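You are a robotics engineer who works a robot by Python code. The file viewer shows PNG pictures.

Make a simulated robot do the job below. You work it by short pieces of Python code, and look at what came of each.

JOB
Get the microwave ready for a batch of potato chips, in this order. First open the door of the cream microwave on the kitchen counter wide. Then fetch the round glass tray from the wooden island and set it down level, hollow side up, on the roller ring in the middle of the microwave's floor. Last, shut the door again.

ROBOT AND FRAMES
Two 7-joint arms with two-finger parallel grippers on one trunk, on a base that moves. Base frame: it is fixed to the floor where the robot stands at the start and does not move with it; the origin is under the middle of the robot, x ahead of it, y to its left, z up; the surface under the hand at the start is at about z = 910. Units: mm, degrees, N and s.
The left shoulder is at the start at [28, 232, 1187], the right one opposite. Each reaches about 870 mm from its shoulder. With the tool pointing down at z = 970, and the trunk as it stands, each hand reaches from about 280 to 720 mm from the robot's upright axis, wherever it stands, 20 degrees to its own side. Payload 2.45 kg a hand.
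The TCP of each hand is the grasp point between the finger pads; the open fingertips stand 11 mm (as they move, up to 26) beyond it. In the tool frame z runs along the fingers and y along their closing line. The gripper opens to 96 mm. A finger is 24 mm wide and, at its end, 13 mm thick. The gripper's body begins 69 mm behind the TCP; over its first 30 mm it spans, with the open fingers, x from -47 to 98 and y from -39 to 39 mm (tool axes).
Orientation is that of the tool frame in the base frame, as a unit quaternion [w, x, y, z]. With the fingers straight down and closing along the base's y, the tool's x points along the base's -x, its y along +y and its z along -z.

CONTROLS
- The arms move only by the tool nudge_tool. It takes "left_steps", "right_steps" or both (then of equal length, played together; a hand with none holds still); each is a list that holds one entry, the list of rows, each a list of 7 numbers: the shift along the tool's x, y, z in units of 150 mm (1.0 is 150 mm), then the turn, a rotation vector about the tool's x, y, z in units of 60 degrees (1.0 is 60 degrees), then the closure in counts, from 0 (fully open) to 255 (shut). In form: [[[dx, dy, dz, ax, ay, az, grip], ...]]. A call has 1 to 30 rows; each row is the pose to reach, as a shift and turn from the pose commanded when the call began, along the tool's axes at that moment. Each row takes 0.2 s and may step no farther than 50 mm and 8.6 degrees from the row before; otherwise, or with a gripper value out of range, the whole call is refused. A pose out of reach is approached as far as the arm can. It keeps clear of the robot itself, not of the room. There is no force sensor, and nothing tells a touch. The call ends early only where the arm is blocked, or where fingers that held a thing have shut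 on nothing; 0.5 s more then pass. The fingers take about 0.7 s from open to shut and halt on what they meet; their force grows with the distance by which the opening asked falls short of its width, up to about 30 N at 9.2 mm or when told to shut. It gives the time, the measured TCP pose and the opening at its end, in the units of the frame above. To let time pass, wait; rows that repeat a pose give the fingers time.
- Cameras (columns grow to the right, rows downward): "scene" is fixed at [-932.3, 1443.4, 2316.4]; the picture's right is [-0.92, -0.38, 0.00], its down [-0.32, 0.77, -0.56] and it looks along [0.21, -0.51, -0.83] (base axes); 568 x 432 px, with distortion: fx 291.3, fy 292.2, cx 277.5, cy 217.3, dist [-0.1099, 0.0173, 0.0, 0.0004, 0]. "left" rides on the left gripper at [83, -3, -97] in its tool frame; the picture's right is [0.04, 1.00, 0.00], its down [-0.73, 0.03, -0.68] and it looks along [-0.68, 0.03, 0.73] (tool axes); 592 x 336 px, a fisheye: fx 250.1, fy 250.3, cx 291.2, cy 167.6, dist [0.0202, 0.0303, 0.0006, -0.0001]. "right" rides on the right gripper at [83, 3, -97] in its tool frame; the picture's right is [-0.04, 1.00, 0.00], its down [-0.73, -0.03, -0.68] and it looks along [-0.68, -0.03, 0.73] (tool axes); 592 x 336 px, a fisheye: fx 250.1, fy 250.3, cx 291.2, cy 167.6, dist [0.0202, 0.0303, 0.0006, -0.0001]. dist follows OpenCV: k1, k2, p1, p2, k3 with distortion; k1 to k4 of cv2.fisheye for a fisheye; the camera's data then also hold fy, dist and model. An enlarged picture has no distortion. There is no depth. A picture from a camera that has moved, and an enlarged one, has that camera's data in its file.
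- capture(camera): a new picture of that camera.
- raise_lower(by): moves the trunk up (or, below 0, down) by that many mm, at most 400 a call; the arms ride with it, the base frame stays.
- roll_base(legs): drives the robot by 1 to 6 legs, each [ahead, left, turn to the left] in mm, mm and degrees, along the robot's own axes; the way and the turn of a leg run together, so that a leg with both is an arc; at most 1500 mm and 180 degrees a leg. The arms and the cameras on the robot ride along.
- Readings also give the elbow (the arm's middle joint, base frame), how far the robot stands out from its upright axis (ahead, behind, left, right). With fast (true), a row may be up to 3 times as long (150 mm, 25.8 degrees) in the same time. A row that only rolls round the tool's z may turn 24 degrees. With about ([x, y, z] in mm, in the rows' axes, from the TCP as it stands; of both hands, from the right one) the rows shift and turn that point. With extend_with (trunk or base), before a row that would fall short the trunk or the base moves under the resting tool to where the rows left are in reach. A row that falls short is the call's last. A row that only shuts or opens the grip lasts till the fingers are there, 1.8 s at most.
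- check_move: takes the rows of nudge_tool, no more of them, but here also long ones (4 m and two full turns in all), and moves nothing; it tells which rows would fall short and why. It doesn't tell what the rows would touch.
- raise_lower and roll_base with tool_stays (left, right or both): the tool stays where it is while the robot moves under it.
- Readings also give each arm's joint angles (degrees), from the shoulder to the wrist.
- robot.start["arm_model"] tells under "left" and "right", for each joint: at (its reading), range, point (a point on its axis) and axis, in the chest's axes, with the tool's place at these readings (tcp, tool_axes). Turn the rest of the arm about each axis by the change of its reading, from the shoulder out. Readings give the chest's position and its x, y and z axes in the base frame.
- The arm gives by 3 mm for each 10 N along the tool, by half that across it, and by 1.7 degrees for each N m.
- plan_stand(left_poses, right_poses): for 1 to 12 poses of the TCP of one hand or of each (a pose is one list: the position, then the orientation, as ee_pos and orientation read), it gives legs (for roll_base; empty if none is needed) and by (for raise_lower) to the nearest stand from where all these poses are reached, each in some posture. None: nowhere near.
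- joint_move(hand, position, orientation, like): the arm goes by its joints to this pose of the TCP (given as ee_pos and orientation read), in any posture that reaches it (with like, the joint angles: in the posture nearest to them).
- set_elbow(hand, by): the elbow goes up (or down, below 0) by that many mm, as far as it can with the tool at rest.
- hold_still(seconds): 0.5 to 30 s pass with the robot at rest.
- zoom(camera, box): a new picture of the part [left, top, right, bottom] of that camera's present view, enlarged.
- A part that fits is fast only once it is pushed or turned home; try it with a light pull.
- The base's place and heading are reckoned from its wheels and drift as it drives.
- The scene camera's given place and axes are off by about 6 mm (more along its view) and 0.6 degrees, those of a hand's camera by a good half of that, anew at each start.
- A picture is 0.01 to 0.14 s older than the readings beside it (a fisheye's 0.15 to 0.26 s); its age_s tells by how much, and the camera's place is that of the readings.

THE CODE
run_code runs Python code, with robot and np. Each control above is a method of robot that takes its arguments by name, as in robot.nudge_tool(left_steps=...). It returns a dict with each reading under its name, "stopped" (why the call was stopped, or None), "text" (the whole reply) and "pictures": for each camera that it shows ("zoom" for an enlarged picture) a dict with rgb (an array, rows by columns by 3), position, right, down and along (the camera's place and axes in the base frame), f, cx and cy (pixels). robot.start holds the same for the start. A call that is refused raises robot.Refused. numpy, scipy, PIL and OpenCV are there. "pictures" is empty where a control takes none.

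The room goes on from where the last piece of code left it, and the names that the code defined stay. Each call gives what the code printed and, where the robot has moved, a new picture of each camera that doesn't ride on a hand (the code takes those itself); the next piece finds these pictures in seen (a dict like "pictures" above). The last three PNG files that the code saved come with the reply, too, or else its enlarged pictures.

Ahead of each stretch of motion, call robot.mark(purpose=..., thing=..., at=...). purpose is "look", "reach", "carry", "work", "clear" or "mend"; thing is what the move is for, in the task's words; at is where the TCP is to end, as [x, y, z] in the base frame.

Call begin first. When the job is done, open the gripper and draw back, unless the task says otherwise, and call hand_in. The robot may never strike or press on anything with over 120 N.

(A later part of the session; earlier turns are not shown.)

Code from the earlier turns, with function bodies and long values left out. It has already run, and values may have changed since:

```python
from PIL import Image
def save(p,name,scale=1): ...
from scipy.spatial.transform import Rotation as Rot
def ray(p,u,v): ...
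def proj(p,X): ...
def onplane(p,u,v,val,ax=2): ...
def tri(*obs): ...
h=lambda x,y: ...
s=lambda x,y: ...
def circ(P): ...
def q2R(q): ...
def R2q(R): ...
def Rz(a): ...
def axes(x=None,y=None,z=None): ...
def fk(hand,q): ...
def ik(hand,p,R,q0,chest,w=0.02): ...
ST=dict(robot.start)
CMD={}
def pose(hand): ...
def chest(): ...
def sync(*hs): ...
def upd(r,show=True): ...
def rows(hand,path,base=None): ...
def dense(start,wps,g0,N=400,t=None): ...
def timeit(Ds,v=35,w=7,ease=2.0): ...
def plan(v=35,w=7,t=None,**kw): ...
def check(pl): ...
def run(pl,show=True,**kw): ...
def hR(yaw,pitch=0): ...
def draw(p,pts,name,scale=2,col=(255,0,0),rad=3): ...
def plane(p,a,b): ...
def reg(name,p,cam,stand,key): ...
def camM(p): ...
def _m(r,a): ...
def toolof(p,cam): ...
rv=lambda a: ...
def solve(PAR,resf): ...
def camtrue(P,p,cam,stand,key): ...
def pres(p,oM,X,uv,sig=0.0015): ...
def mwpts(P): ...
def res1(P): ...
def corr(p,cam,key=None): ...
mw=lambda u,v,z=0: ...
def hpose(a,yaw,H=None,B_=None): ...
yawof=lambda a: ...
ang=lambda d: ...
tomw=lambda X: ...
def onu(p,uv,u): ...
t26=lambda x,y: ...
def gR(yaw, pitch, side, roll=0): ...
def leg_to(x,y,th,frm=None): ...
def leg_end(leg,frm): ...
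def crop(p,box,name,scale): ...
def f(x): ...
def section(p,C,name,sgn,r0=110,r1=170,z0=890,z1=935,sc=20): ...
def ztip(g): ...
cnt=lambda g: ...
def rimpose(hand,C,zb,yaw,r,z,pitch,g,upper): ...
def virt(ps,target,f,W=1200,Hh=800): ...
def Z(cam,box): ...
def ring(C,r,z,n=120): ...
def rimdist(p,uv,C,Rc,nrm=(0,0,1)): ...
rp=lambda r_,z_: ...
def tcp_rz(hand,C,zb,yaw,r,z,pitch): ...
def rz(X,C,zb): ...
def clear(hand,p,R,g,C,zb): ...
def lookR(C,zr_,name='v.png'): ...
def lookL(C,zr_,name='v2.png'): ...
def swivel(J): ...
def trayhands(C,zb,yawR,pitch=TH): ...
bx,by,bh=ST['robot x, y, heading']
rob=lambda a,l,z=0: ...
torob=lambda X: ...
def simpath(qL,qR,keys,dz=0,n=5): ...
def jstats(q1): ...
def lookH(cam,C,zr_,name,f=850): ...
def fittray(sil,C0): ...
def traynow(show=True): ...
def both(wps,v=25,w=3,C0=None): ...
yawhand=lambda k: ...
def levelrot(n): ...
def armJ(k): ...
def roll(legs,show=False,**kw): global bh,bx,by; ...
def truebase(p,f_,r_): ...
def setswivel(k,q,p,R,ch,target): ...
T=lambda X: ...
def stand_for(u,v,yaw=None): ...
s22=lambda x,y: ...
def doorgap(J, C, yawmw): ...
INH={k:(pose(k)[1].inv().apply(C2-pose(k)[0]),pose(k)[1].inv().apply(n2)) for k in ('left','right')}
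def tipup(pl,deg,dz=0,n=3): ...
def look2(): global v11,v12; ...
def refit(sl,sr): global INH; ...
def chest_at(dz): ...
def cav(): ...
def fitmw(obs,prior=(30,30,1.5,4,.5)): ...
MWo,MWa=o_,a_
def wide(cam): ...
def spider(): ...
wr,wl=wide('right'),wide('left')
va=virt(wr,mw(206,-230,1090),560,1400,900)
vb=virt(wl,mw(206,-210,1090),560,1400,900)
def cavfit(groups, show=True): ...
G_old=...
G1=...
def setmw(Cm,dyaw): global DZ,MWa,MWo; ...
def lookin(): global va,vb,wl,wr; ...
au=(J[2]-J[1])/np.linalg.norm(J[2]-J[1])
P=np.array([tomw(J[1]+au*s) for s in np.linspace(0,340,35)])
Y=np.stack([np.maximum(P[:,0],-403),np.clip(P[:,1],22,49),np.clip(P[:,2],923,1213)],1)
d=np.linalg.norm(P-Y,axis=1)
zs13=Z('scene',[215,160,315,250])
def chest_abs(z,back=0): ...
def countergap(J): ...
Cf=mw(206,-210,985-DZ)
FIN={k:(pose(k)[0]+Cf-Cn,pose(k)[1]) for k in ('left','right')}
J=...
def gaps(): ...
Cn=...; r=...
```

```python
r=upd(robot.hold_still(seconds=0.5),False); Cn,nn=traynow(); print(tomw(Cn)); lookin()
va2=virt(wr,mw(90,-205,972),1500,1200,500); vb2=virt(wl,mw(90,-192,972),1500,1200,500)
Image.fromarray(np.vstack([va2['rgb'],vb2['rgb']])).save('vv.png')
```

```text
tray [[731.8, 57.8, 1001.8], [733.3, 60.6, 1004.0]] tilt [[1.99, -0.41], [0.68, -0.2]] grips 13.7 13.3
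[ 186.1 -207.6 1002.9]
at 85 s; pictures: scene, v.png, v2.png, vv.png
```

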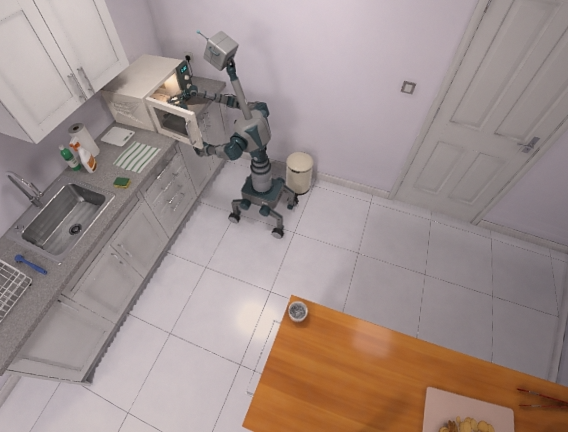

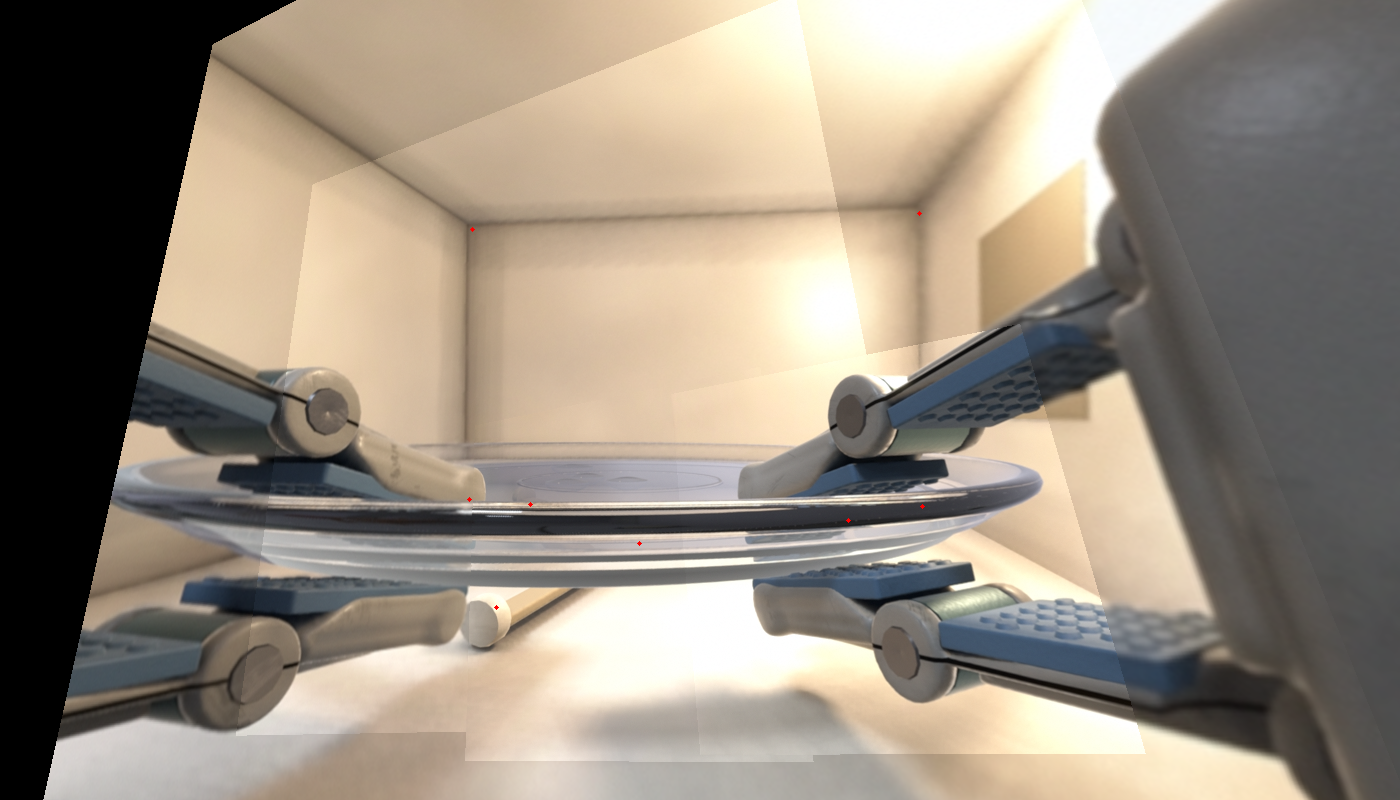

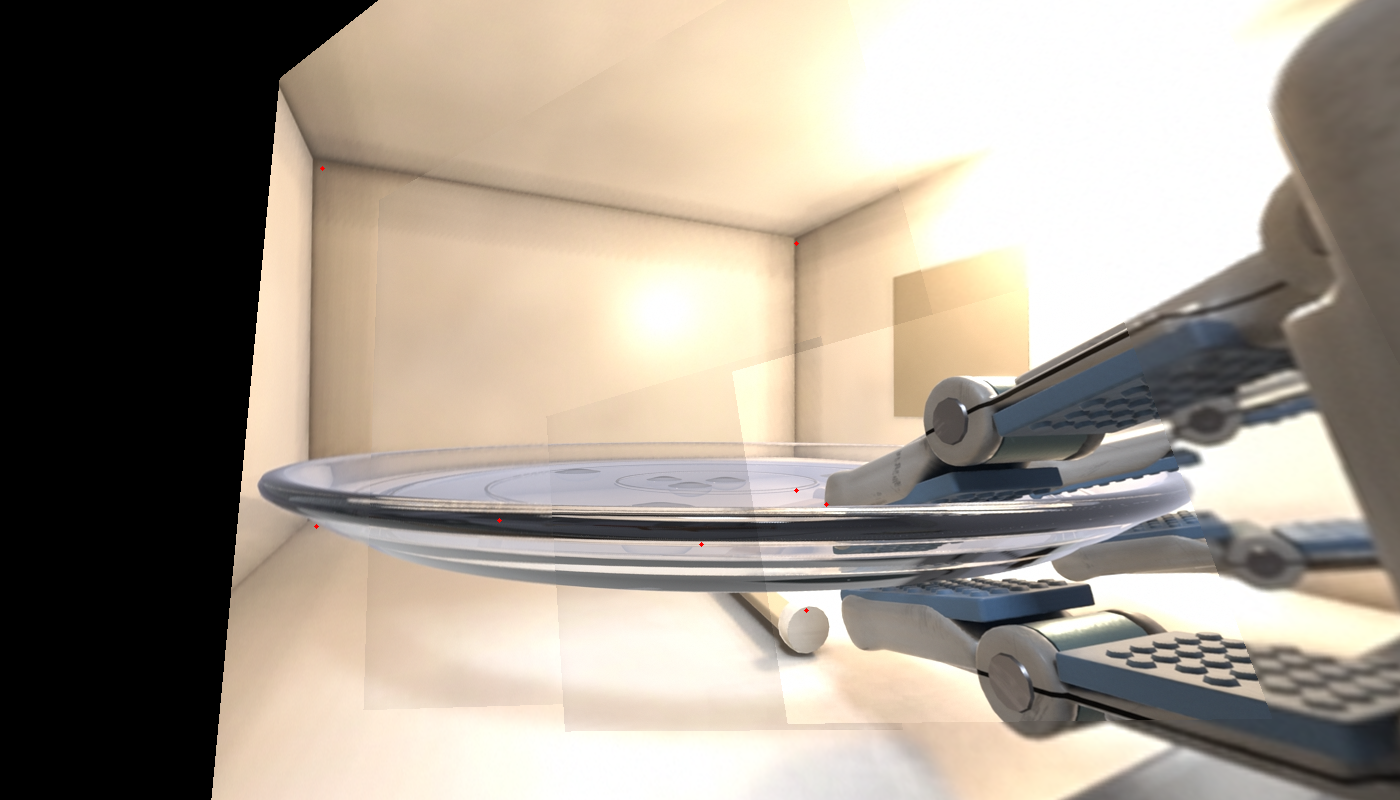

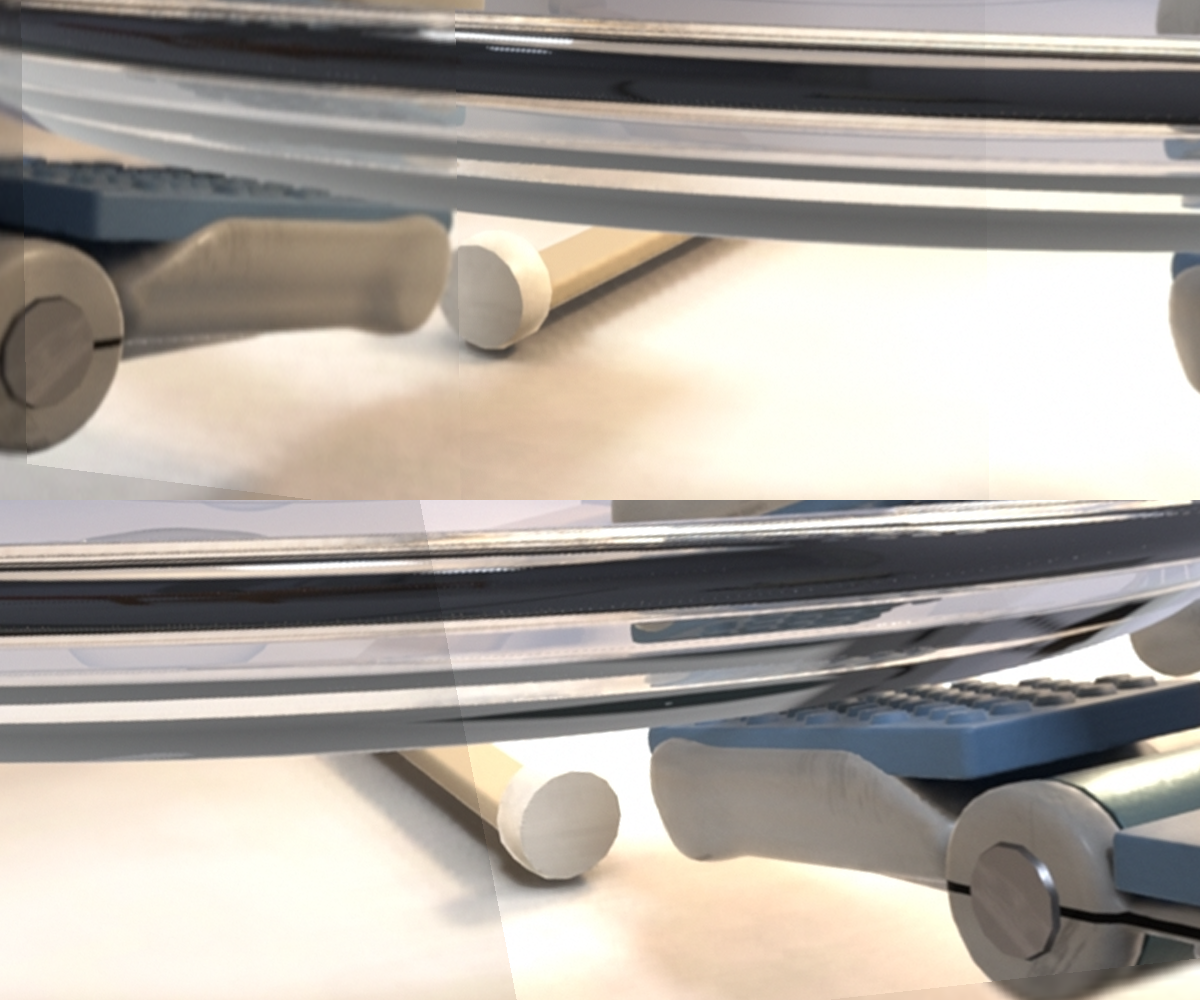

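```python
def conv(src,dst,uv):
    o,d=ray(src,*uv); return tuple(proj(dst,o+d*200)[0])
G2=[(va,(MWo,MWa),[((467,224),'BTL'),((918,206),'BTR'),((215,56),'FTL','BTL'),((467,420),'BTL','BDL'),((921,365),'BTR','BDR'),((1040,50),'FTR','BTR'),((100,592),'FDL','BDL'),((1080,586),'FDR','BDR'),(conv(va2,va,(496,290)),'rf'),(conv(va2,va,(497,344)),'rfb')]),
    (vb,(MWo,MWa),[((314,158),'BTL'),((795,236),'BTR'),((282,86),'FTL','BTL'),((310,440),'BTL','BDL'),((795,430),'BTR','BDR'),((970,158),'FTR','BTR'),((236,586),'FDL','BDL'),((300,527),'FDL','BDL'),(conv(vb2,vb,(559,318)),'rf'),(conv(vb2,vb,(558,373)),'rfb')])]
Pc,(ca,cb_)=cavfit([G2,G1,G_old])
sr=[(1043,482),(110,491),(560,441),(720,442),(500,534),(700,533),(900,522),(250,525),(980,456)]; sl=[(257,484),(1194,492),(600,442),(780,441),(450,530),(700,540),(1000,534),(1140,516),(340,456)]
Cm,nm=fittray([(ca,u) for u in sr]+[(cb_,u) for u in sl],tomw(Cn))
Cn,nn=refit([(vb,u) for u in sl],[(va,u) for u in sr]); setmw(Cm,Pc['g0'][5]); print('DZ',DZ)
X=tri((va2,482,297),(vb2,570,326)); print('roller face',tomw(X[0])+[0,0,DZ],X[1],'dia',107/1500*np.linalg.norm(X[0]-vb2['position']))
for k in ('left','right'):
    p,R=pose(k); g=ST[k+'_grip_width']; print(k,'pad tip',tomw(p+R.apply([0,-g/2,25.6]))+[0,0,DZ],'back',tomw(p+R.apply([0,-g/2-9.3,20.5]))+[0,0,DZ-5],'knuckle',tomw(p+R.apply([0,-g/2-12.4,-23]))+[0,0,DZ-8],'pitch',np.degrees(np.arcsin(-R.apply([0,0,1])[2])).round(1),'roll',np.degrees(np.arcsin(R.apply([1,0,0])[2])).round(1))
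```

```text
dim [  26.2  383.3  -27.8 -393.2  955.7 1182.9] [1.4 2.  1.  1.  1.1 1. ]
sp [ 206.3 -209.9  111.8  169.7    7. ] [1.9 1.1 1.1 0.4 0.4]
g0 [ 1.8 -0.2 -0.9 -0.  -0.  -0.3] [1.9 1.4 1.5 0.2 0.2 0.2]
rms 0.78
[ 187.336 -209.373 1002.265] tilt deg [ 0.753 -0.352] [-0.1 -0.6  0.1 -0.1 -0.2  0.1  0.5 -0.   0.   0.5  0.4 -0.2  0.4 -0.  -0.1  0.1 -0.1 -0.2]
[ 731.774   58.885 1003.138] tilt deg [ 0.797 -0.34 ] [ 0.9  0.6 -0.2  0.1  0.1  0.1  0.4  0.3 -0.1  0.  -1.2  0.1  0.  -0.4 -0.1  0.3 -0.2  0.2]
left tcp r 147.0 rel pitch 15.6 foot on pad at [ 0.3 -9.2 14. ]
right tcp r 149.2 rel pitch 16.1 foot on pad at [ 0.6 -7.3 15.9]
DZ -0.8724047704881741
roller face [  93.7   -189.8    962.528] [0.3, 0.3] dia 12.317107801025417
left pad tip [  64.1   -191.5    985.828] back [  56.7   -190.4    973.328] knuckle [  14.6   -183.6    979.628] pitch 16.4 roll -0.8
right pad tip [  80.1   -276.7    983.828] back [  73.6   -280.5    971.428] knuckle [  36.8   -302.     977.828] pitch 16.6 roll -0.3
at 85 s; pictures: none, as the robot has not moved
```

```python
def Bpt(k,C=None,n=None):
    c,n_=INH[k]; e=-c-n_*(-c@n_); e/=np.linalg.norm(e); return c+e*136-n_*17.4
sync(); Cn,nn=traynow()
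sl_=Rz(MWa).apply([.984,-.176,0]); ntar=np.array([0,0,1.])+np.tan(np.radians(3.3))*sl_; ntar/=np.linalg.norm(ntar)
Rt=Rot.from_rotvec(np.cross(nn,ntar)); Bw=pose('right')[0]+pose('right')[1].apply(Bpt('right'))
Ct=mw(206.8,-209.7); Ct[2]=975.8-DZ-Rt.apply(Bw-Cn)[2]; print(Bw,Ct)
robot.mark(purpose='carry',thing='round glass tray',at=(Ct+Rt.apply(pose('right')[0]-Cn)).tolist())
pl=both([(Cn+(Ct-Cn)*[.85,.85,.2],Rot.from_rotvec(Rt.as_rotvec()*.15)),(Ct,Rt)],v=6,w=.7); print(len(pl['left'])); check(pl)
r=run(pl,False); upd(robot.hold_still(seconds=0.5),False); Cn,nn=traynow(); print(tomw(Cn)+[0,0,DZ]); gaps()
def fingers():
    for k in ('left','right'):
        p,R=pose(k); g=ST[k+'_grip_width']; print(k,'pad tip',tomw(p+R.apply([0,-g/2,25.6]))+[0,0,DZ],'back',tomw(p+R.apply([0,-g/2-9.3,20.5]))+[0,0,DZ-5],'knuckle',tomw(p+R.apply([0,-g/2-12.4,-23]))+[0,0,DZ-8],'pitch',np.degrees(np.arcsin(-R.apply([0,0,1])[2])).round(1),'roll',np.degrees(np.arcsin(R.apply([1,0,0])[2])).round(1))
fingers(); lookin()
va2=virt(wr,mw(90,-205,966),1300,1200,500); vb2=virt(wl,mw(90,-192,966),1300,1200,500)
Image.fromarray(np.vstack([va2['rgb'],vb2['rgb']])).save('vv.png')
```

```text
tray [[731.8, 58.9, 1003.1], [731.8, 58.9, 1003.1]] tilt [[0.8, -0.34], [0.8, -0.34]] grips 13.7 13.3
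[620.157 -19.053 986.825] [751.226  59.639 988.228]
9
every row is in reach
left dev [-0.2 -1.  -3.3] [-0.1  -0.11  0.05]
right dev [-0.6 -1.6  0.3] [-0.2   0.02  0.01]
tray [[751.2, 59.0, 985.4], [750.8, 58.4, 988.1]] tilt [[3.05, -0.4], [3.29, -0.2]] grips 13.7 13.3
[ 206.5   -210.6    985.828]
swivel (15, 175) door 10 counter 29 38
left pad tip [  83.    -192.5    972.928] back [  75.2   -191.4    960.728] knuckle [  33.6   -184.7    968.728] pitch 18.7 roll -1.0
right pad tip [  98.4   -278.2    973.528] back [  91.6   -282.1    961.328] knuckle [  55.3   -303.5    969.428] pitch 18.8 roll 0.9
at 88 s; pictures: scene, v.png, v2.png, vv.png
```

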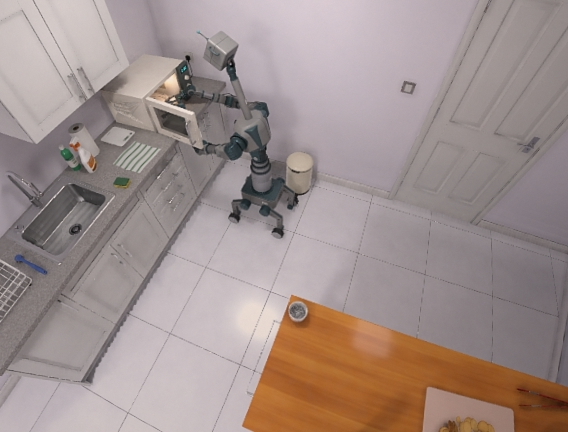

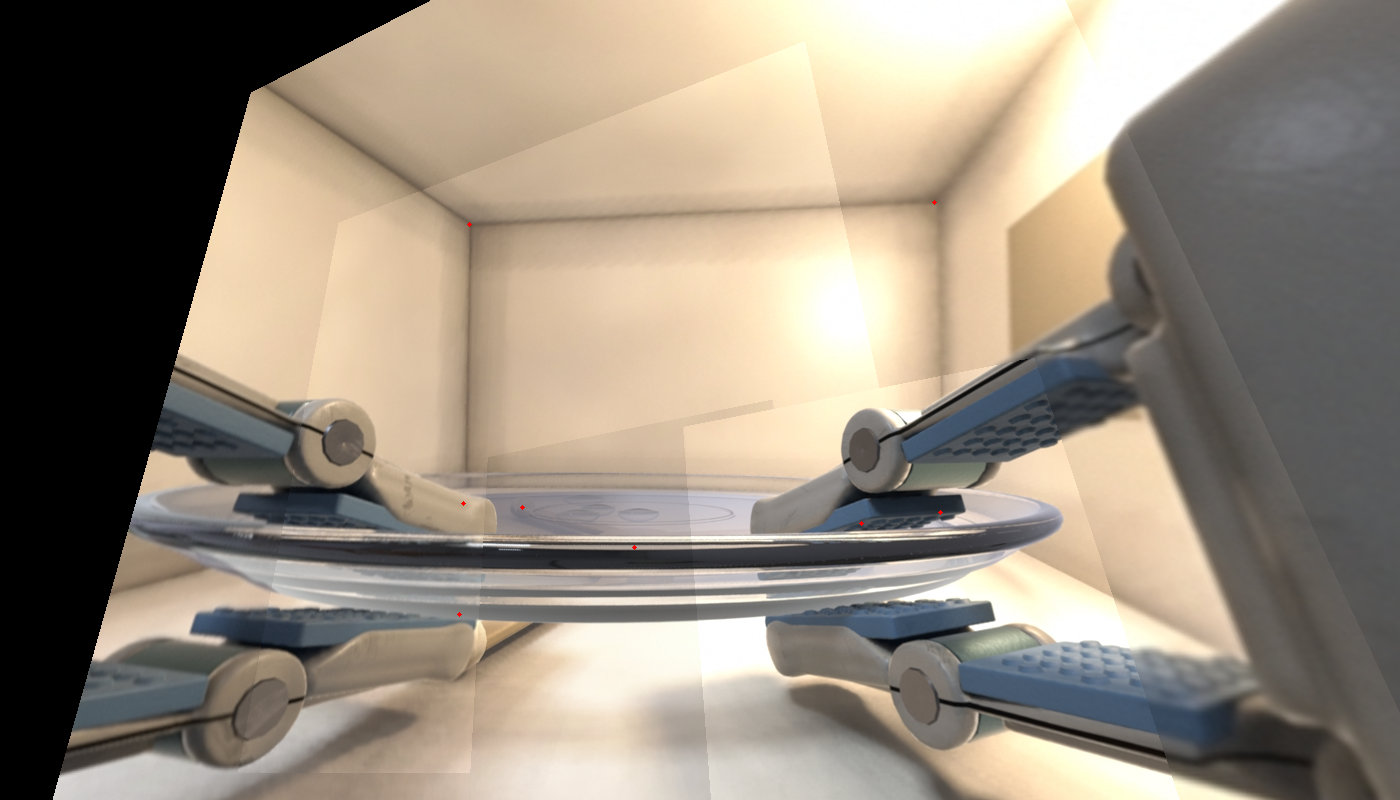

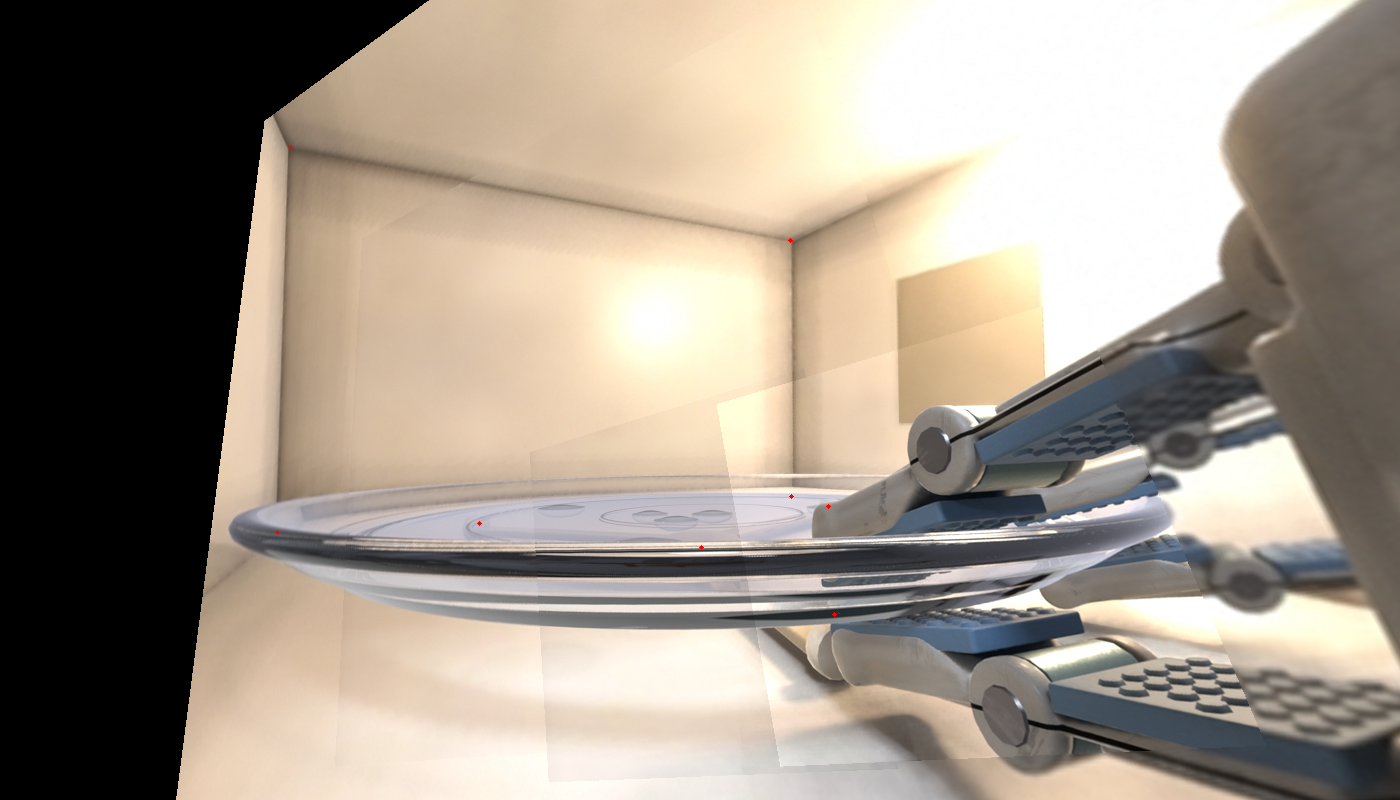

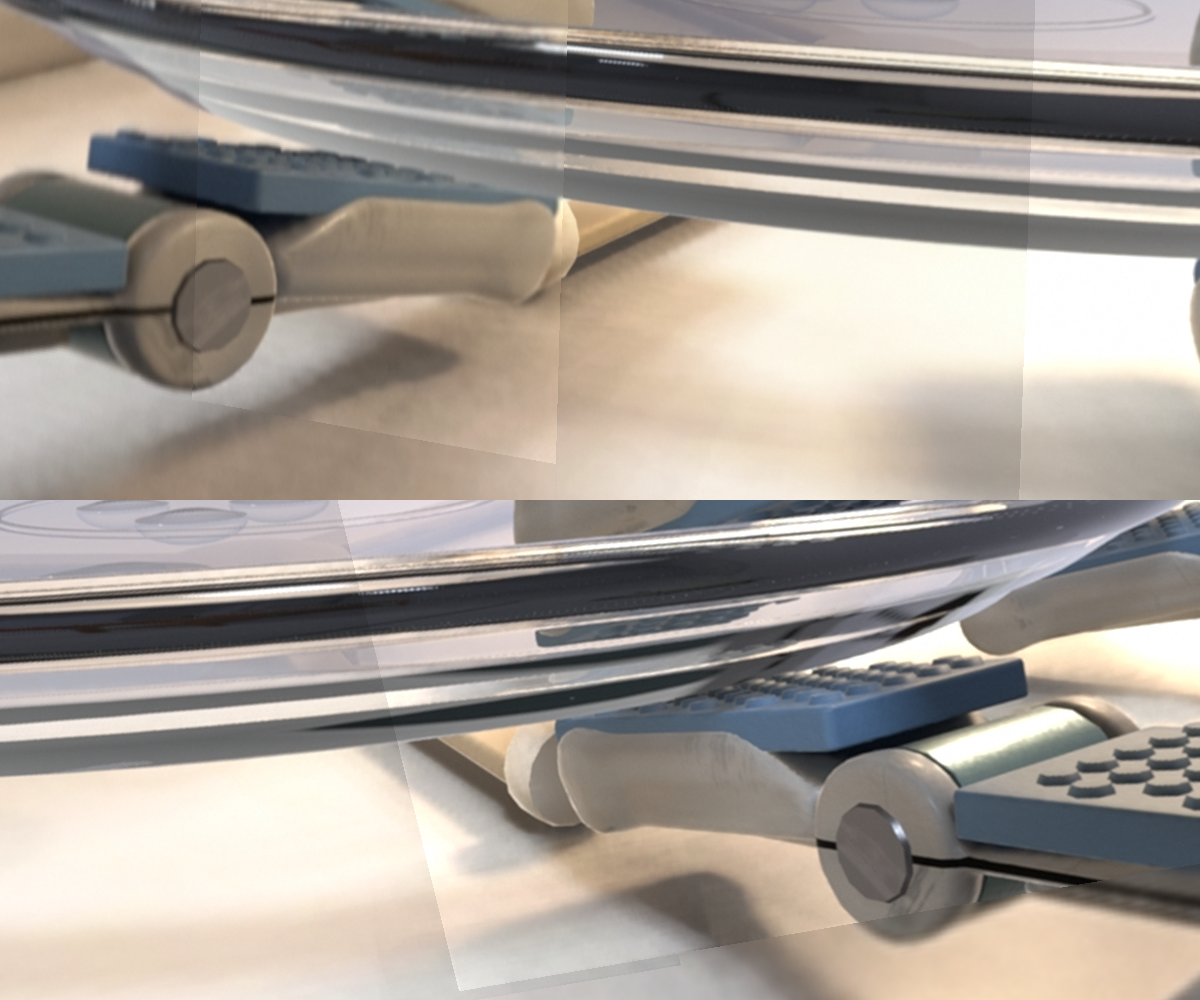

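```python
G3=[(va,(MWo,MWa),[((472,224),'BTL'),((937,202),'BTR'),((272,88),'FTL','BTL'),((467,460),'BTL','BDL'),((941,440),'BTR','BDR'),((1050,50),'FTR','BTR'),((125,589),'FDL','BDL'),((1100,597),'FDR','BDR')]),
    (vb,(MWo,MWa),[((290,149),'BTL'),((792,241),'BTR'),((275,118),'FTL','BTL'),((279,480),'BTL','BDL'),((793,460),'BTR','BDR'),((970,156),'FTR','BTR'),((212,590),'FDL','BDL'),(conv(vb2,vb,(556,272)),'rf')])]
Pc,(ca,cb_)=cavfit([G3,G2,G1,G_old])
sr=[(1064,519),(130,521),(560,472),(720,473),(500,568),(700,569),(900,560),(250,556),(1000,492)]; sl=[(228,529),(1175,515),(600,476),(780,473),(450,571),(700,576),(1000,560),(1120,541),(320,495)]
Cm,nm=fittray([(ca,u) for u in sr]+[(cb_,u) for u in sl],tomw(Cn))
Cn,nn=refit([(vb,u) for u in sl],[(va,u) for u in sr]); print(tomw(Cn)+[0,0,DZ])
def over(Cm,nm):
    for nme,(u,v) in dict(front=(96.3,-189.9),rr=(244,-315.2),rl=(278.6,-124.6),hub=(206.3,-209.9),farfoot=(340,-230)).items(): print(nme,'foot plane z',round(Cm[2]-17.4-(nm[0]*(u-Cm[0])+nm[1]*(v-Cm[1])),1),end='; ')
    print()
over(Cm,nm)
```

```text
dim [  26.2  383.4  -27.9 -393.1  955.6 1182.9] [1.4 2.  1.  1.  1.1 1. ]
sp [ 206.1 -210.   111.8  169.8    7.1] [1.9 1.1 1.1 0.4 0.3]
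g0 [-0.1 -1.4  0.5 -0.1  0.   0.2] [2.  1.5 1.5 0.2 0.2 0.2]
rms 0.73
[ 205.148 -210.866  989.609] tilt deg [ 2.931 -0.509] [ 0.7 -0.8 -0.7  0.4  0.1  0.2  0.3  0.7  0.2  1.  -0.1  0.1 -0.1 -0.2 -0.  -0.1 -0.4  0.2]
[750.031  58.618 989.44 ] tilt deg [ 2.936 -0.367] [ 1.1  0.7 -0.7 -0.8  0.3  0.5  0.5  0.3 -0.4  0.1 -1.9  0.4  1.1 -0.4 -0.2 -0.  -0.1  0.2]
left tcp r 145.7 rel pitch 15.7 foot on pad at [ 0.2 -6.  11.8]
right tcp r 148.6 rel pitch 16.5 foot on pad at [ 0.6 -7.1 15.3]
[ 205.5   -210.7    988.528]
front foot plane z 978.0; rr foot plane z 969.3; rl foot plane z 969.2; hub foot plane z 972.2; farfoot foot plane z 965.1;
at 88 s; pictures: none, as the robot has not moved
```

```python
p,R=pose('left')
for d_ in (0,25,50,75):
    print(d_,[(s_,doorgap(setswivel('left',np.array(ST['left_joint angles']),p+R.apply([0,0,-d_]),R,chest(),s_)[1]+[0,0,DZ],mw(206,-210.5),MWa)) for s_ in (8,15,20,25)])
print(ST['left_joint angles'],ST['right_joint angles'])
save(Z('scene',[170,115,240,180]),'zs.png',2)
```

```text
0 [(8, 25), (15, 10), (20, 0), (25, -4)]
25 [(8, 32), (15, 17), (20, 7), (25, -2)]
50 [(8, 39), (15, 24), (20, 11), (25, -3)]
75 [(8, 43), (15, 24), (20, 10), (25, -4)]
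[78.3, -9.0, -21.3, 74.4, -4.8, -67.3, -69.7] [90.7, 20.2, -46.5, 68.4, -124.1, 46.9, -85.6]
at 88 s; pictures: zs.png
```

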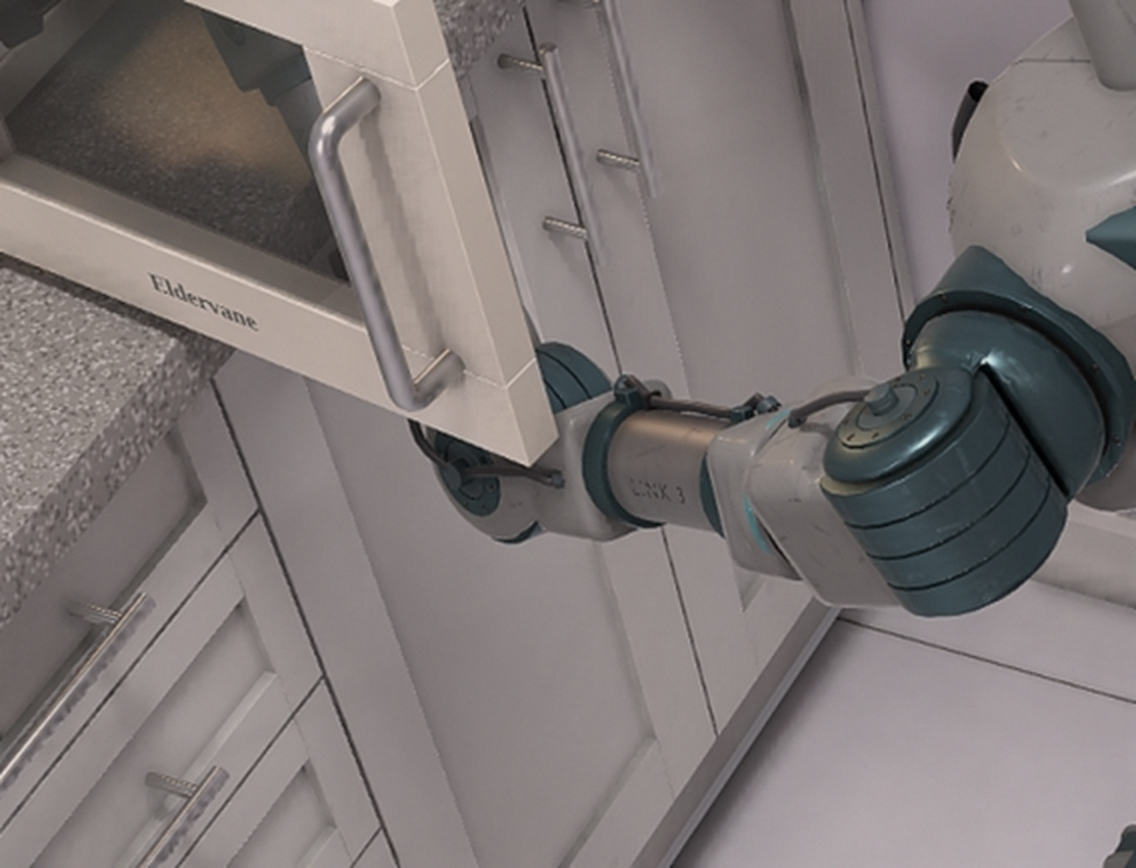

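```python
pL,RL=CMD['left']; pR,RR=CMD['right']
robot.mark(purpose='clear',thing='round glass tray',at=(pL+RL.apply([0,0,-62])).tolist())
g_=cnt(22.5)
pl={'left':[(pL+[0,0,.8],RL,cnt(17)),(pL+[0,0,1.2],RL,g_),(pL+[0,0,1.2],RL,g_),(pL+[0,0,1]+RL.apply([0,0,-1]),RL,g_)]+[(pL+[0,0,dz]+RL.apply([0,0,-d_]),RL,g_) for d_,dz in ((6,0),(18,-1),(36,-1),(52,-1),(62,-1))],
    'right':[(pR+[0,0,-dz],RR,255) for dz in (.5,1,1.5,2,2,2,2,2,2)]}
check(pl); r=run(pl,False); upd(robot.hold_still(seconds=0.5),False); print(ST['left_grip_width'],ST['right_grip_width']); gaps(); fingers()
print('by right hand',tomw(pose('right')[0]+pose('right')[1].apply(INH['right'][0]))+[0,0,DZ],np.degrees(pose('right')[1].apply(INH['right'][1])[:2]))
lookin()
va2=virt(wr,mw(90,-225,966),1100,1200,500); vb2=virt(wl,mw(90,-212,966),1600,1200,500)
Image.fromarray(np.vstack([va2['rgb'],vb2['rgb']])).save('vv.png')
```

```text
every row is in reach
left dev [ 2.  -1.9 -2.8] [ 0.23 -0.24 -0.  ]
right dev [ 1.  -1.4 -0.8] [-0.69 -0.5  -0.24]
22.3 13.3
swivel (16, 210) door 23 counter 58 37
left pad tip [  26.6   -183.8    988.628] back [  18.9   -182.7    976.528] knuckle [ -22.8   -176.     984.528] pitch 18.7 roll -0.8
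right pad tip [ 100.    -278.8    970.528] back [  93.2   -282.7    958.328] knuckle [  56.7   -303.9    966.328] pitch 18.6 roll 0.2
by right hand [ 207.3   -211.6    985.928] [2.412 0.114]
at 92 s; pictures: scene, v.png, v2.png, vv.png
```

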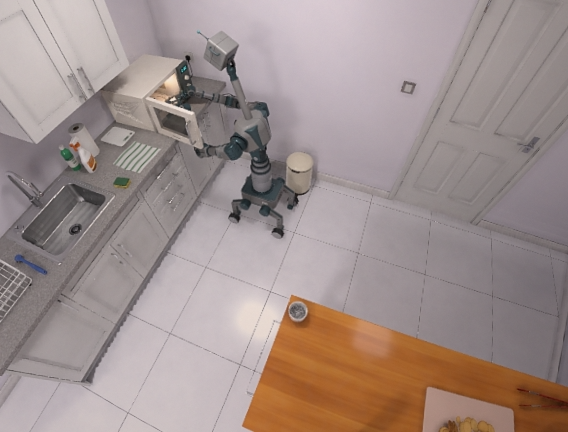

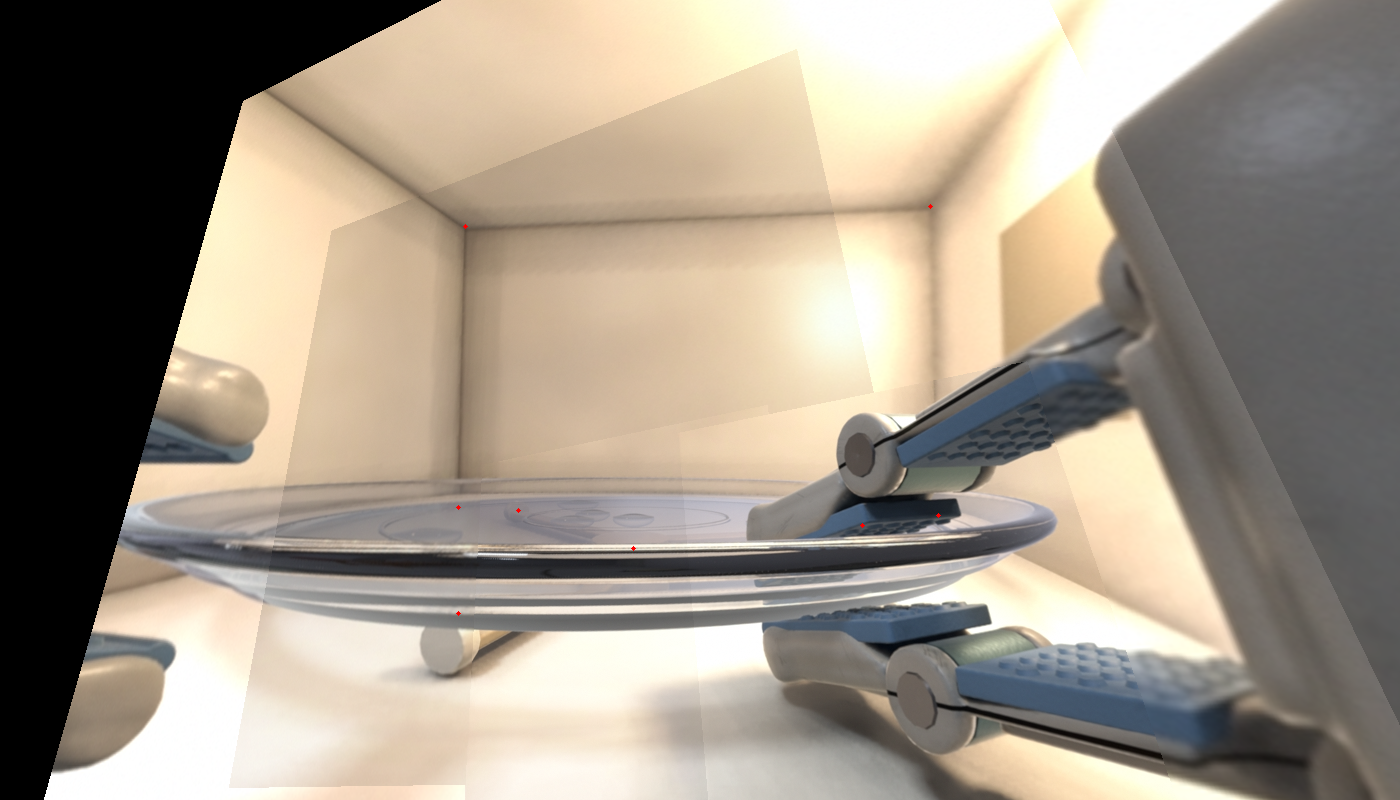

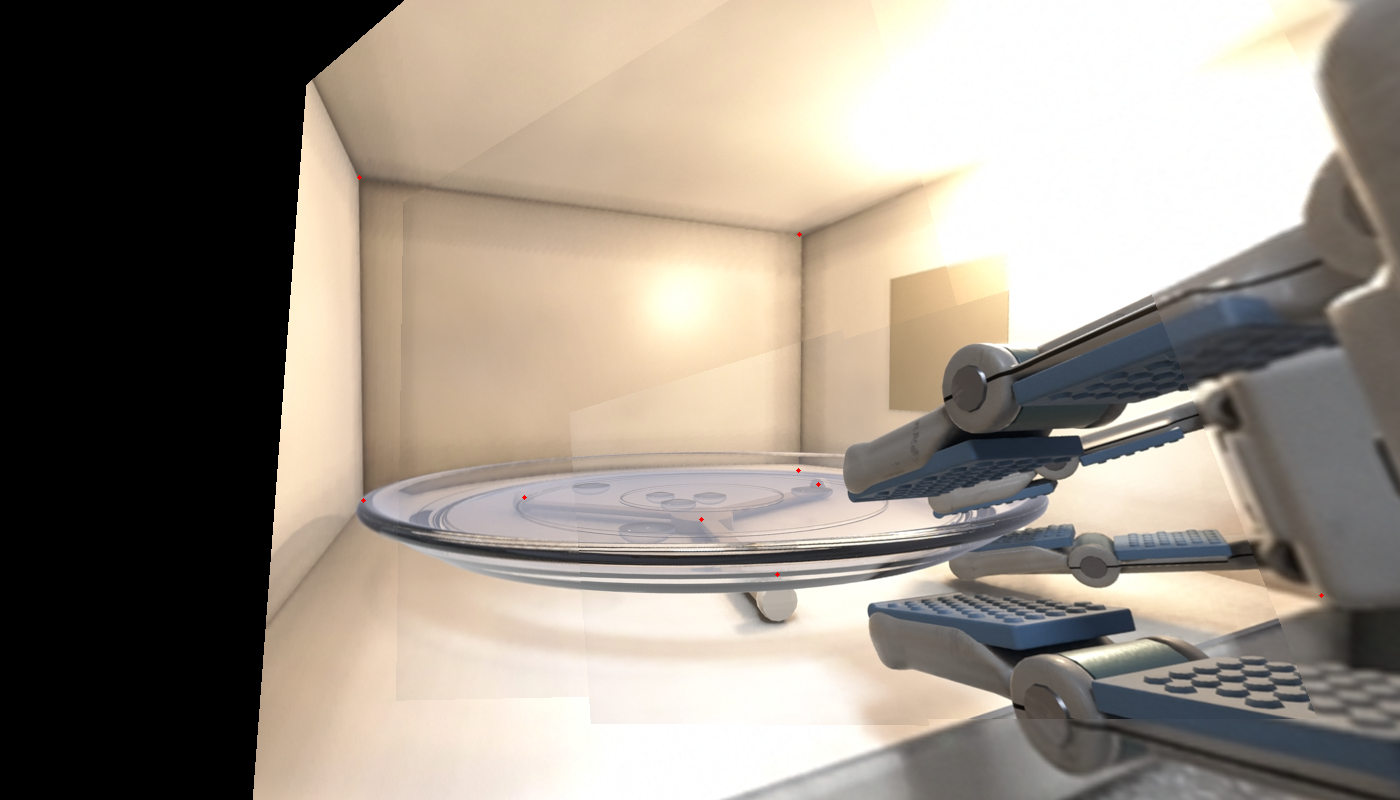

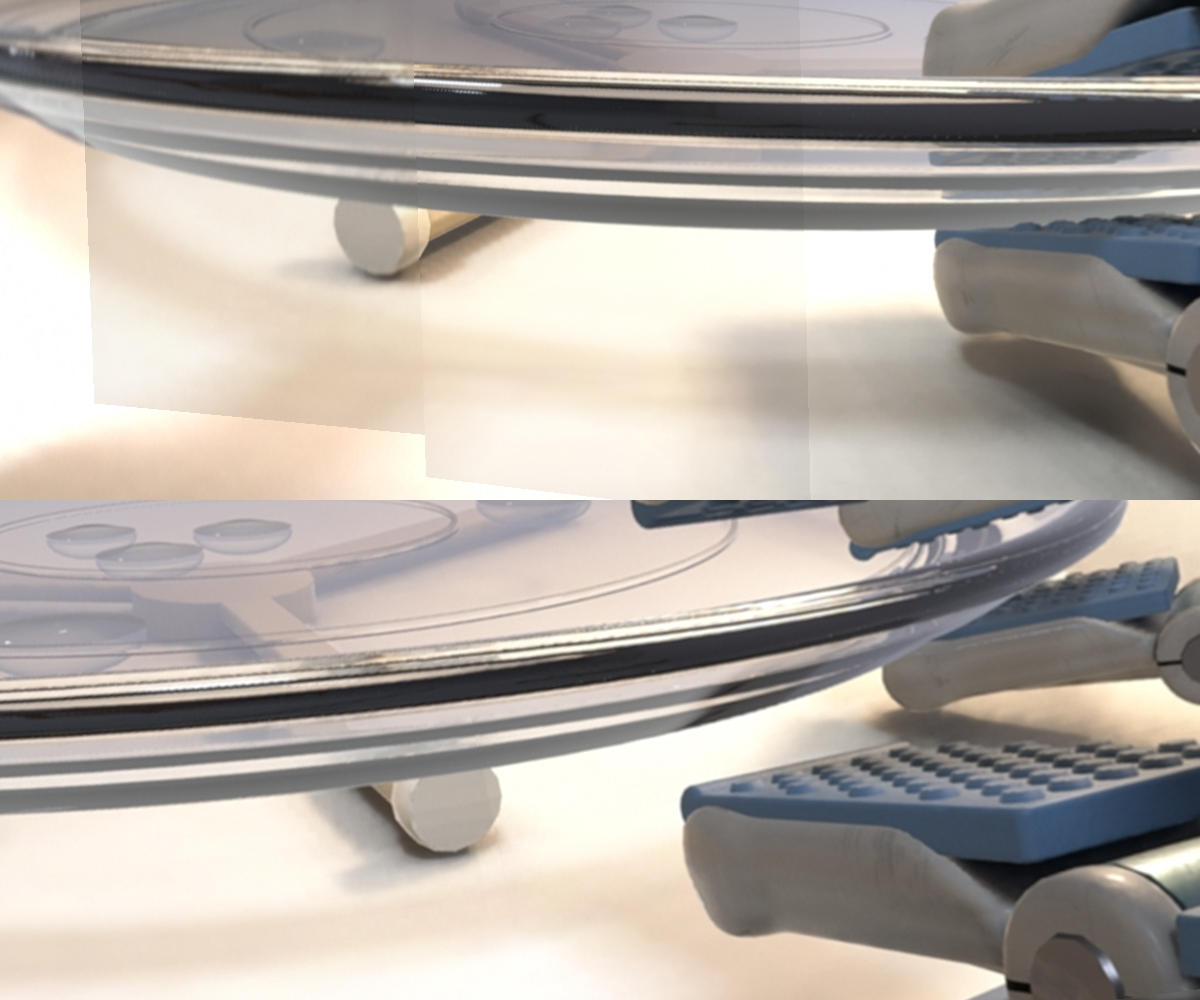

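```python
G4=[(va,(MWo,MWa),[((465,228),'BTL'),((931,208),'BTR'),((268,92),'FTL','BTL'),((460,465),'BTL','BDL'),((935,470),'BTR','BDR'),((1030,65),'FTR','BTR'),((115,597),'FDL','BDL'),((1100,597),'FDR','BDR'),(conv(va2,va,(381,231)),'rf')]),
    (vb,(MWo,MWa),[((360,179),'BTL'),((802,234),'BTR'),((318,86),'FTL','BTL'),((363,480),'BTL','BDL'),((801,445),'BTR','BDR'),((960,172),'FTR','BTR'),((272,624),'FDL','BDL'),((320,558),'FDL','BDL'),((740,793),'FDL','FDR'),(conv(vb2,vb,(447,302)),'rf')])]
Pc,(ca,cb_)=cavfit([G4,G2,G1,G_old])
sr=[(1058,523),(560,477),(720,478),(500,578),(700,577),(900,565),(250,567),(1000,497),(250,486)]; sl=[(357,509),(600,453),(780,453),(450,546),(700,567),(900,553),(1000,534),(430,471),(1049,505)]
Cm,nm=fittray([(ca,u) for u in sr]+[(cb_,u) for u in sl],Cm); over(Cm,nm)
```

```text
dim [  26.2  382.9  -28.  -393.   955.7 1182.9] [1.4 1.9 1.  1.  1.1 1. ]
sp [ 205.8 -210.   111.8  169.8    7.1] [1.9 1.1 1.1 0.4 0.3]
g0 [-1.  -1.   1.2 -0.   0.1  0.1] [1.9 1.5 1.5 0.2 0.2 0.2]
rms 0.83
[ 204.667 -209.839  988.5  ] tilt deg [ 2.369 -0.513] [ 0.  -0.9 -0.5 -0.5 -0.4 -0.4 -0.2 -0.2  0.3 -0.3  1.2 -0.3 -0.1  1.3  0.5  0.1  0.4 -0. ]
front foot plane z 975.8; rr foot plane z 968.5; rl foot plane z 968.8; hub foot plane z 971.0; farfoot foot plane z 965.3;
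at 92 s; pictures: none, as the robot has not moved
```

```python
DZ=1.2; pm,Rm=pose('right'); pc,Rc=CMD['right']; yw=yawhand('right'); tip0=pm+Rm.apply([0,-13.3/2,25.6]); er=-Rz(yw).apply([1,0,0]); print(tomw(tip0)+[0,0,DZ])
path=[]
for dr,dz,dth,g in ((.5,-1.7,0,17),(1,-3.2,0,23),(1.3,-3.4,1.5,23),(2,-3.8,4,23),(3.5,-4.4,7.5,23),(6.3,-4.9,10,23),(10,-5,10.5,23),(15,-4.8,10.5,23),(24,-2,10.5,23),(40,4,10,23),(60,12,9,23),(74,18,8,23)):
    dR=Rot.from_rotvec(Rz(yw).apply([0,np.radians(dth),0])); tcp=tip0+er*dr+[0,0,dz]-(dR*Rm).apply([0,-g/2,ztip(g)])
    path.append((tcp-pm+pc,dR*Rc,cnt(g)))
robot.mark(purpose='clear',thing='round glass tray',at=path[-1][0].tolist())
pl={'right':path}; c=check(pl)
if 'every row' in c['text']:
    r=run(pl,False); upd(robot.hold_still(seconds=0.5),False); lookin(); save(Z('scene',[140,70,240,175]),'zs.png',2)
```

```text
[ 100.  -278.8  972.6]
every row is in reach
right dev [-0.  -0.6  3. ] [ 0.24  0.01 -0.19]
at 96 s; pictures: scene, v.png, v2.png, zs.png
```

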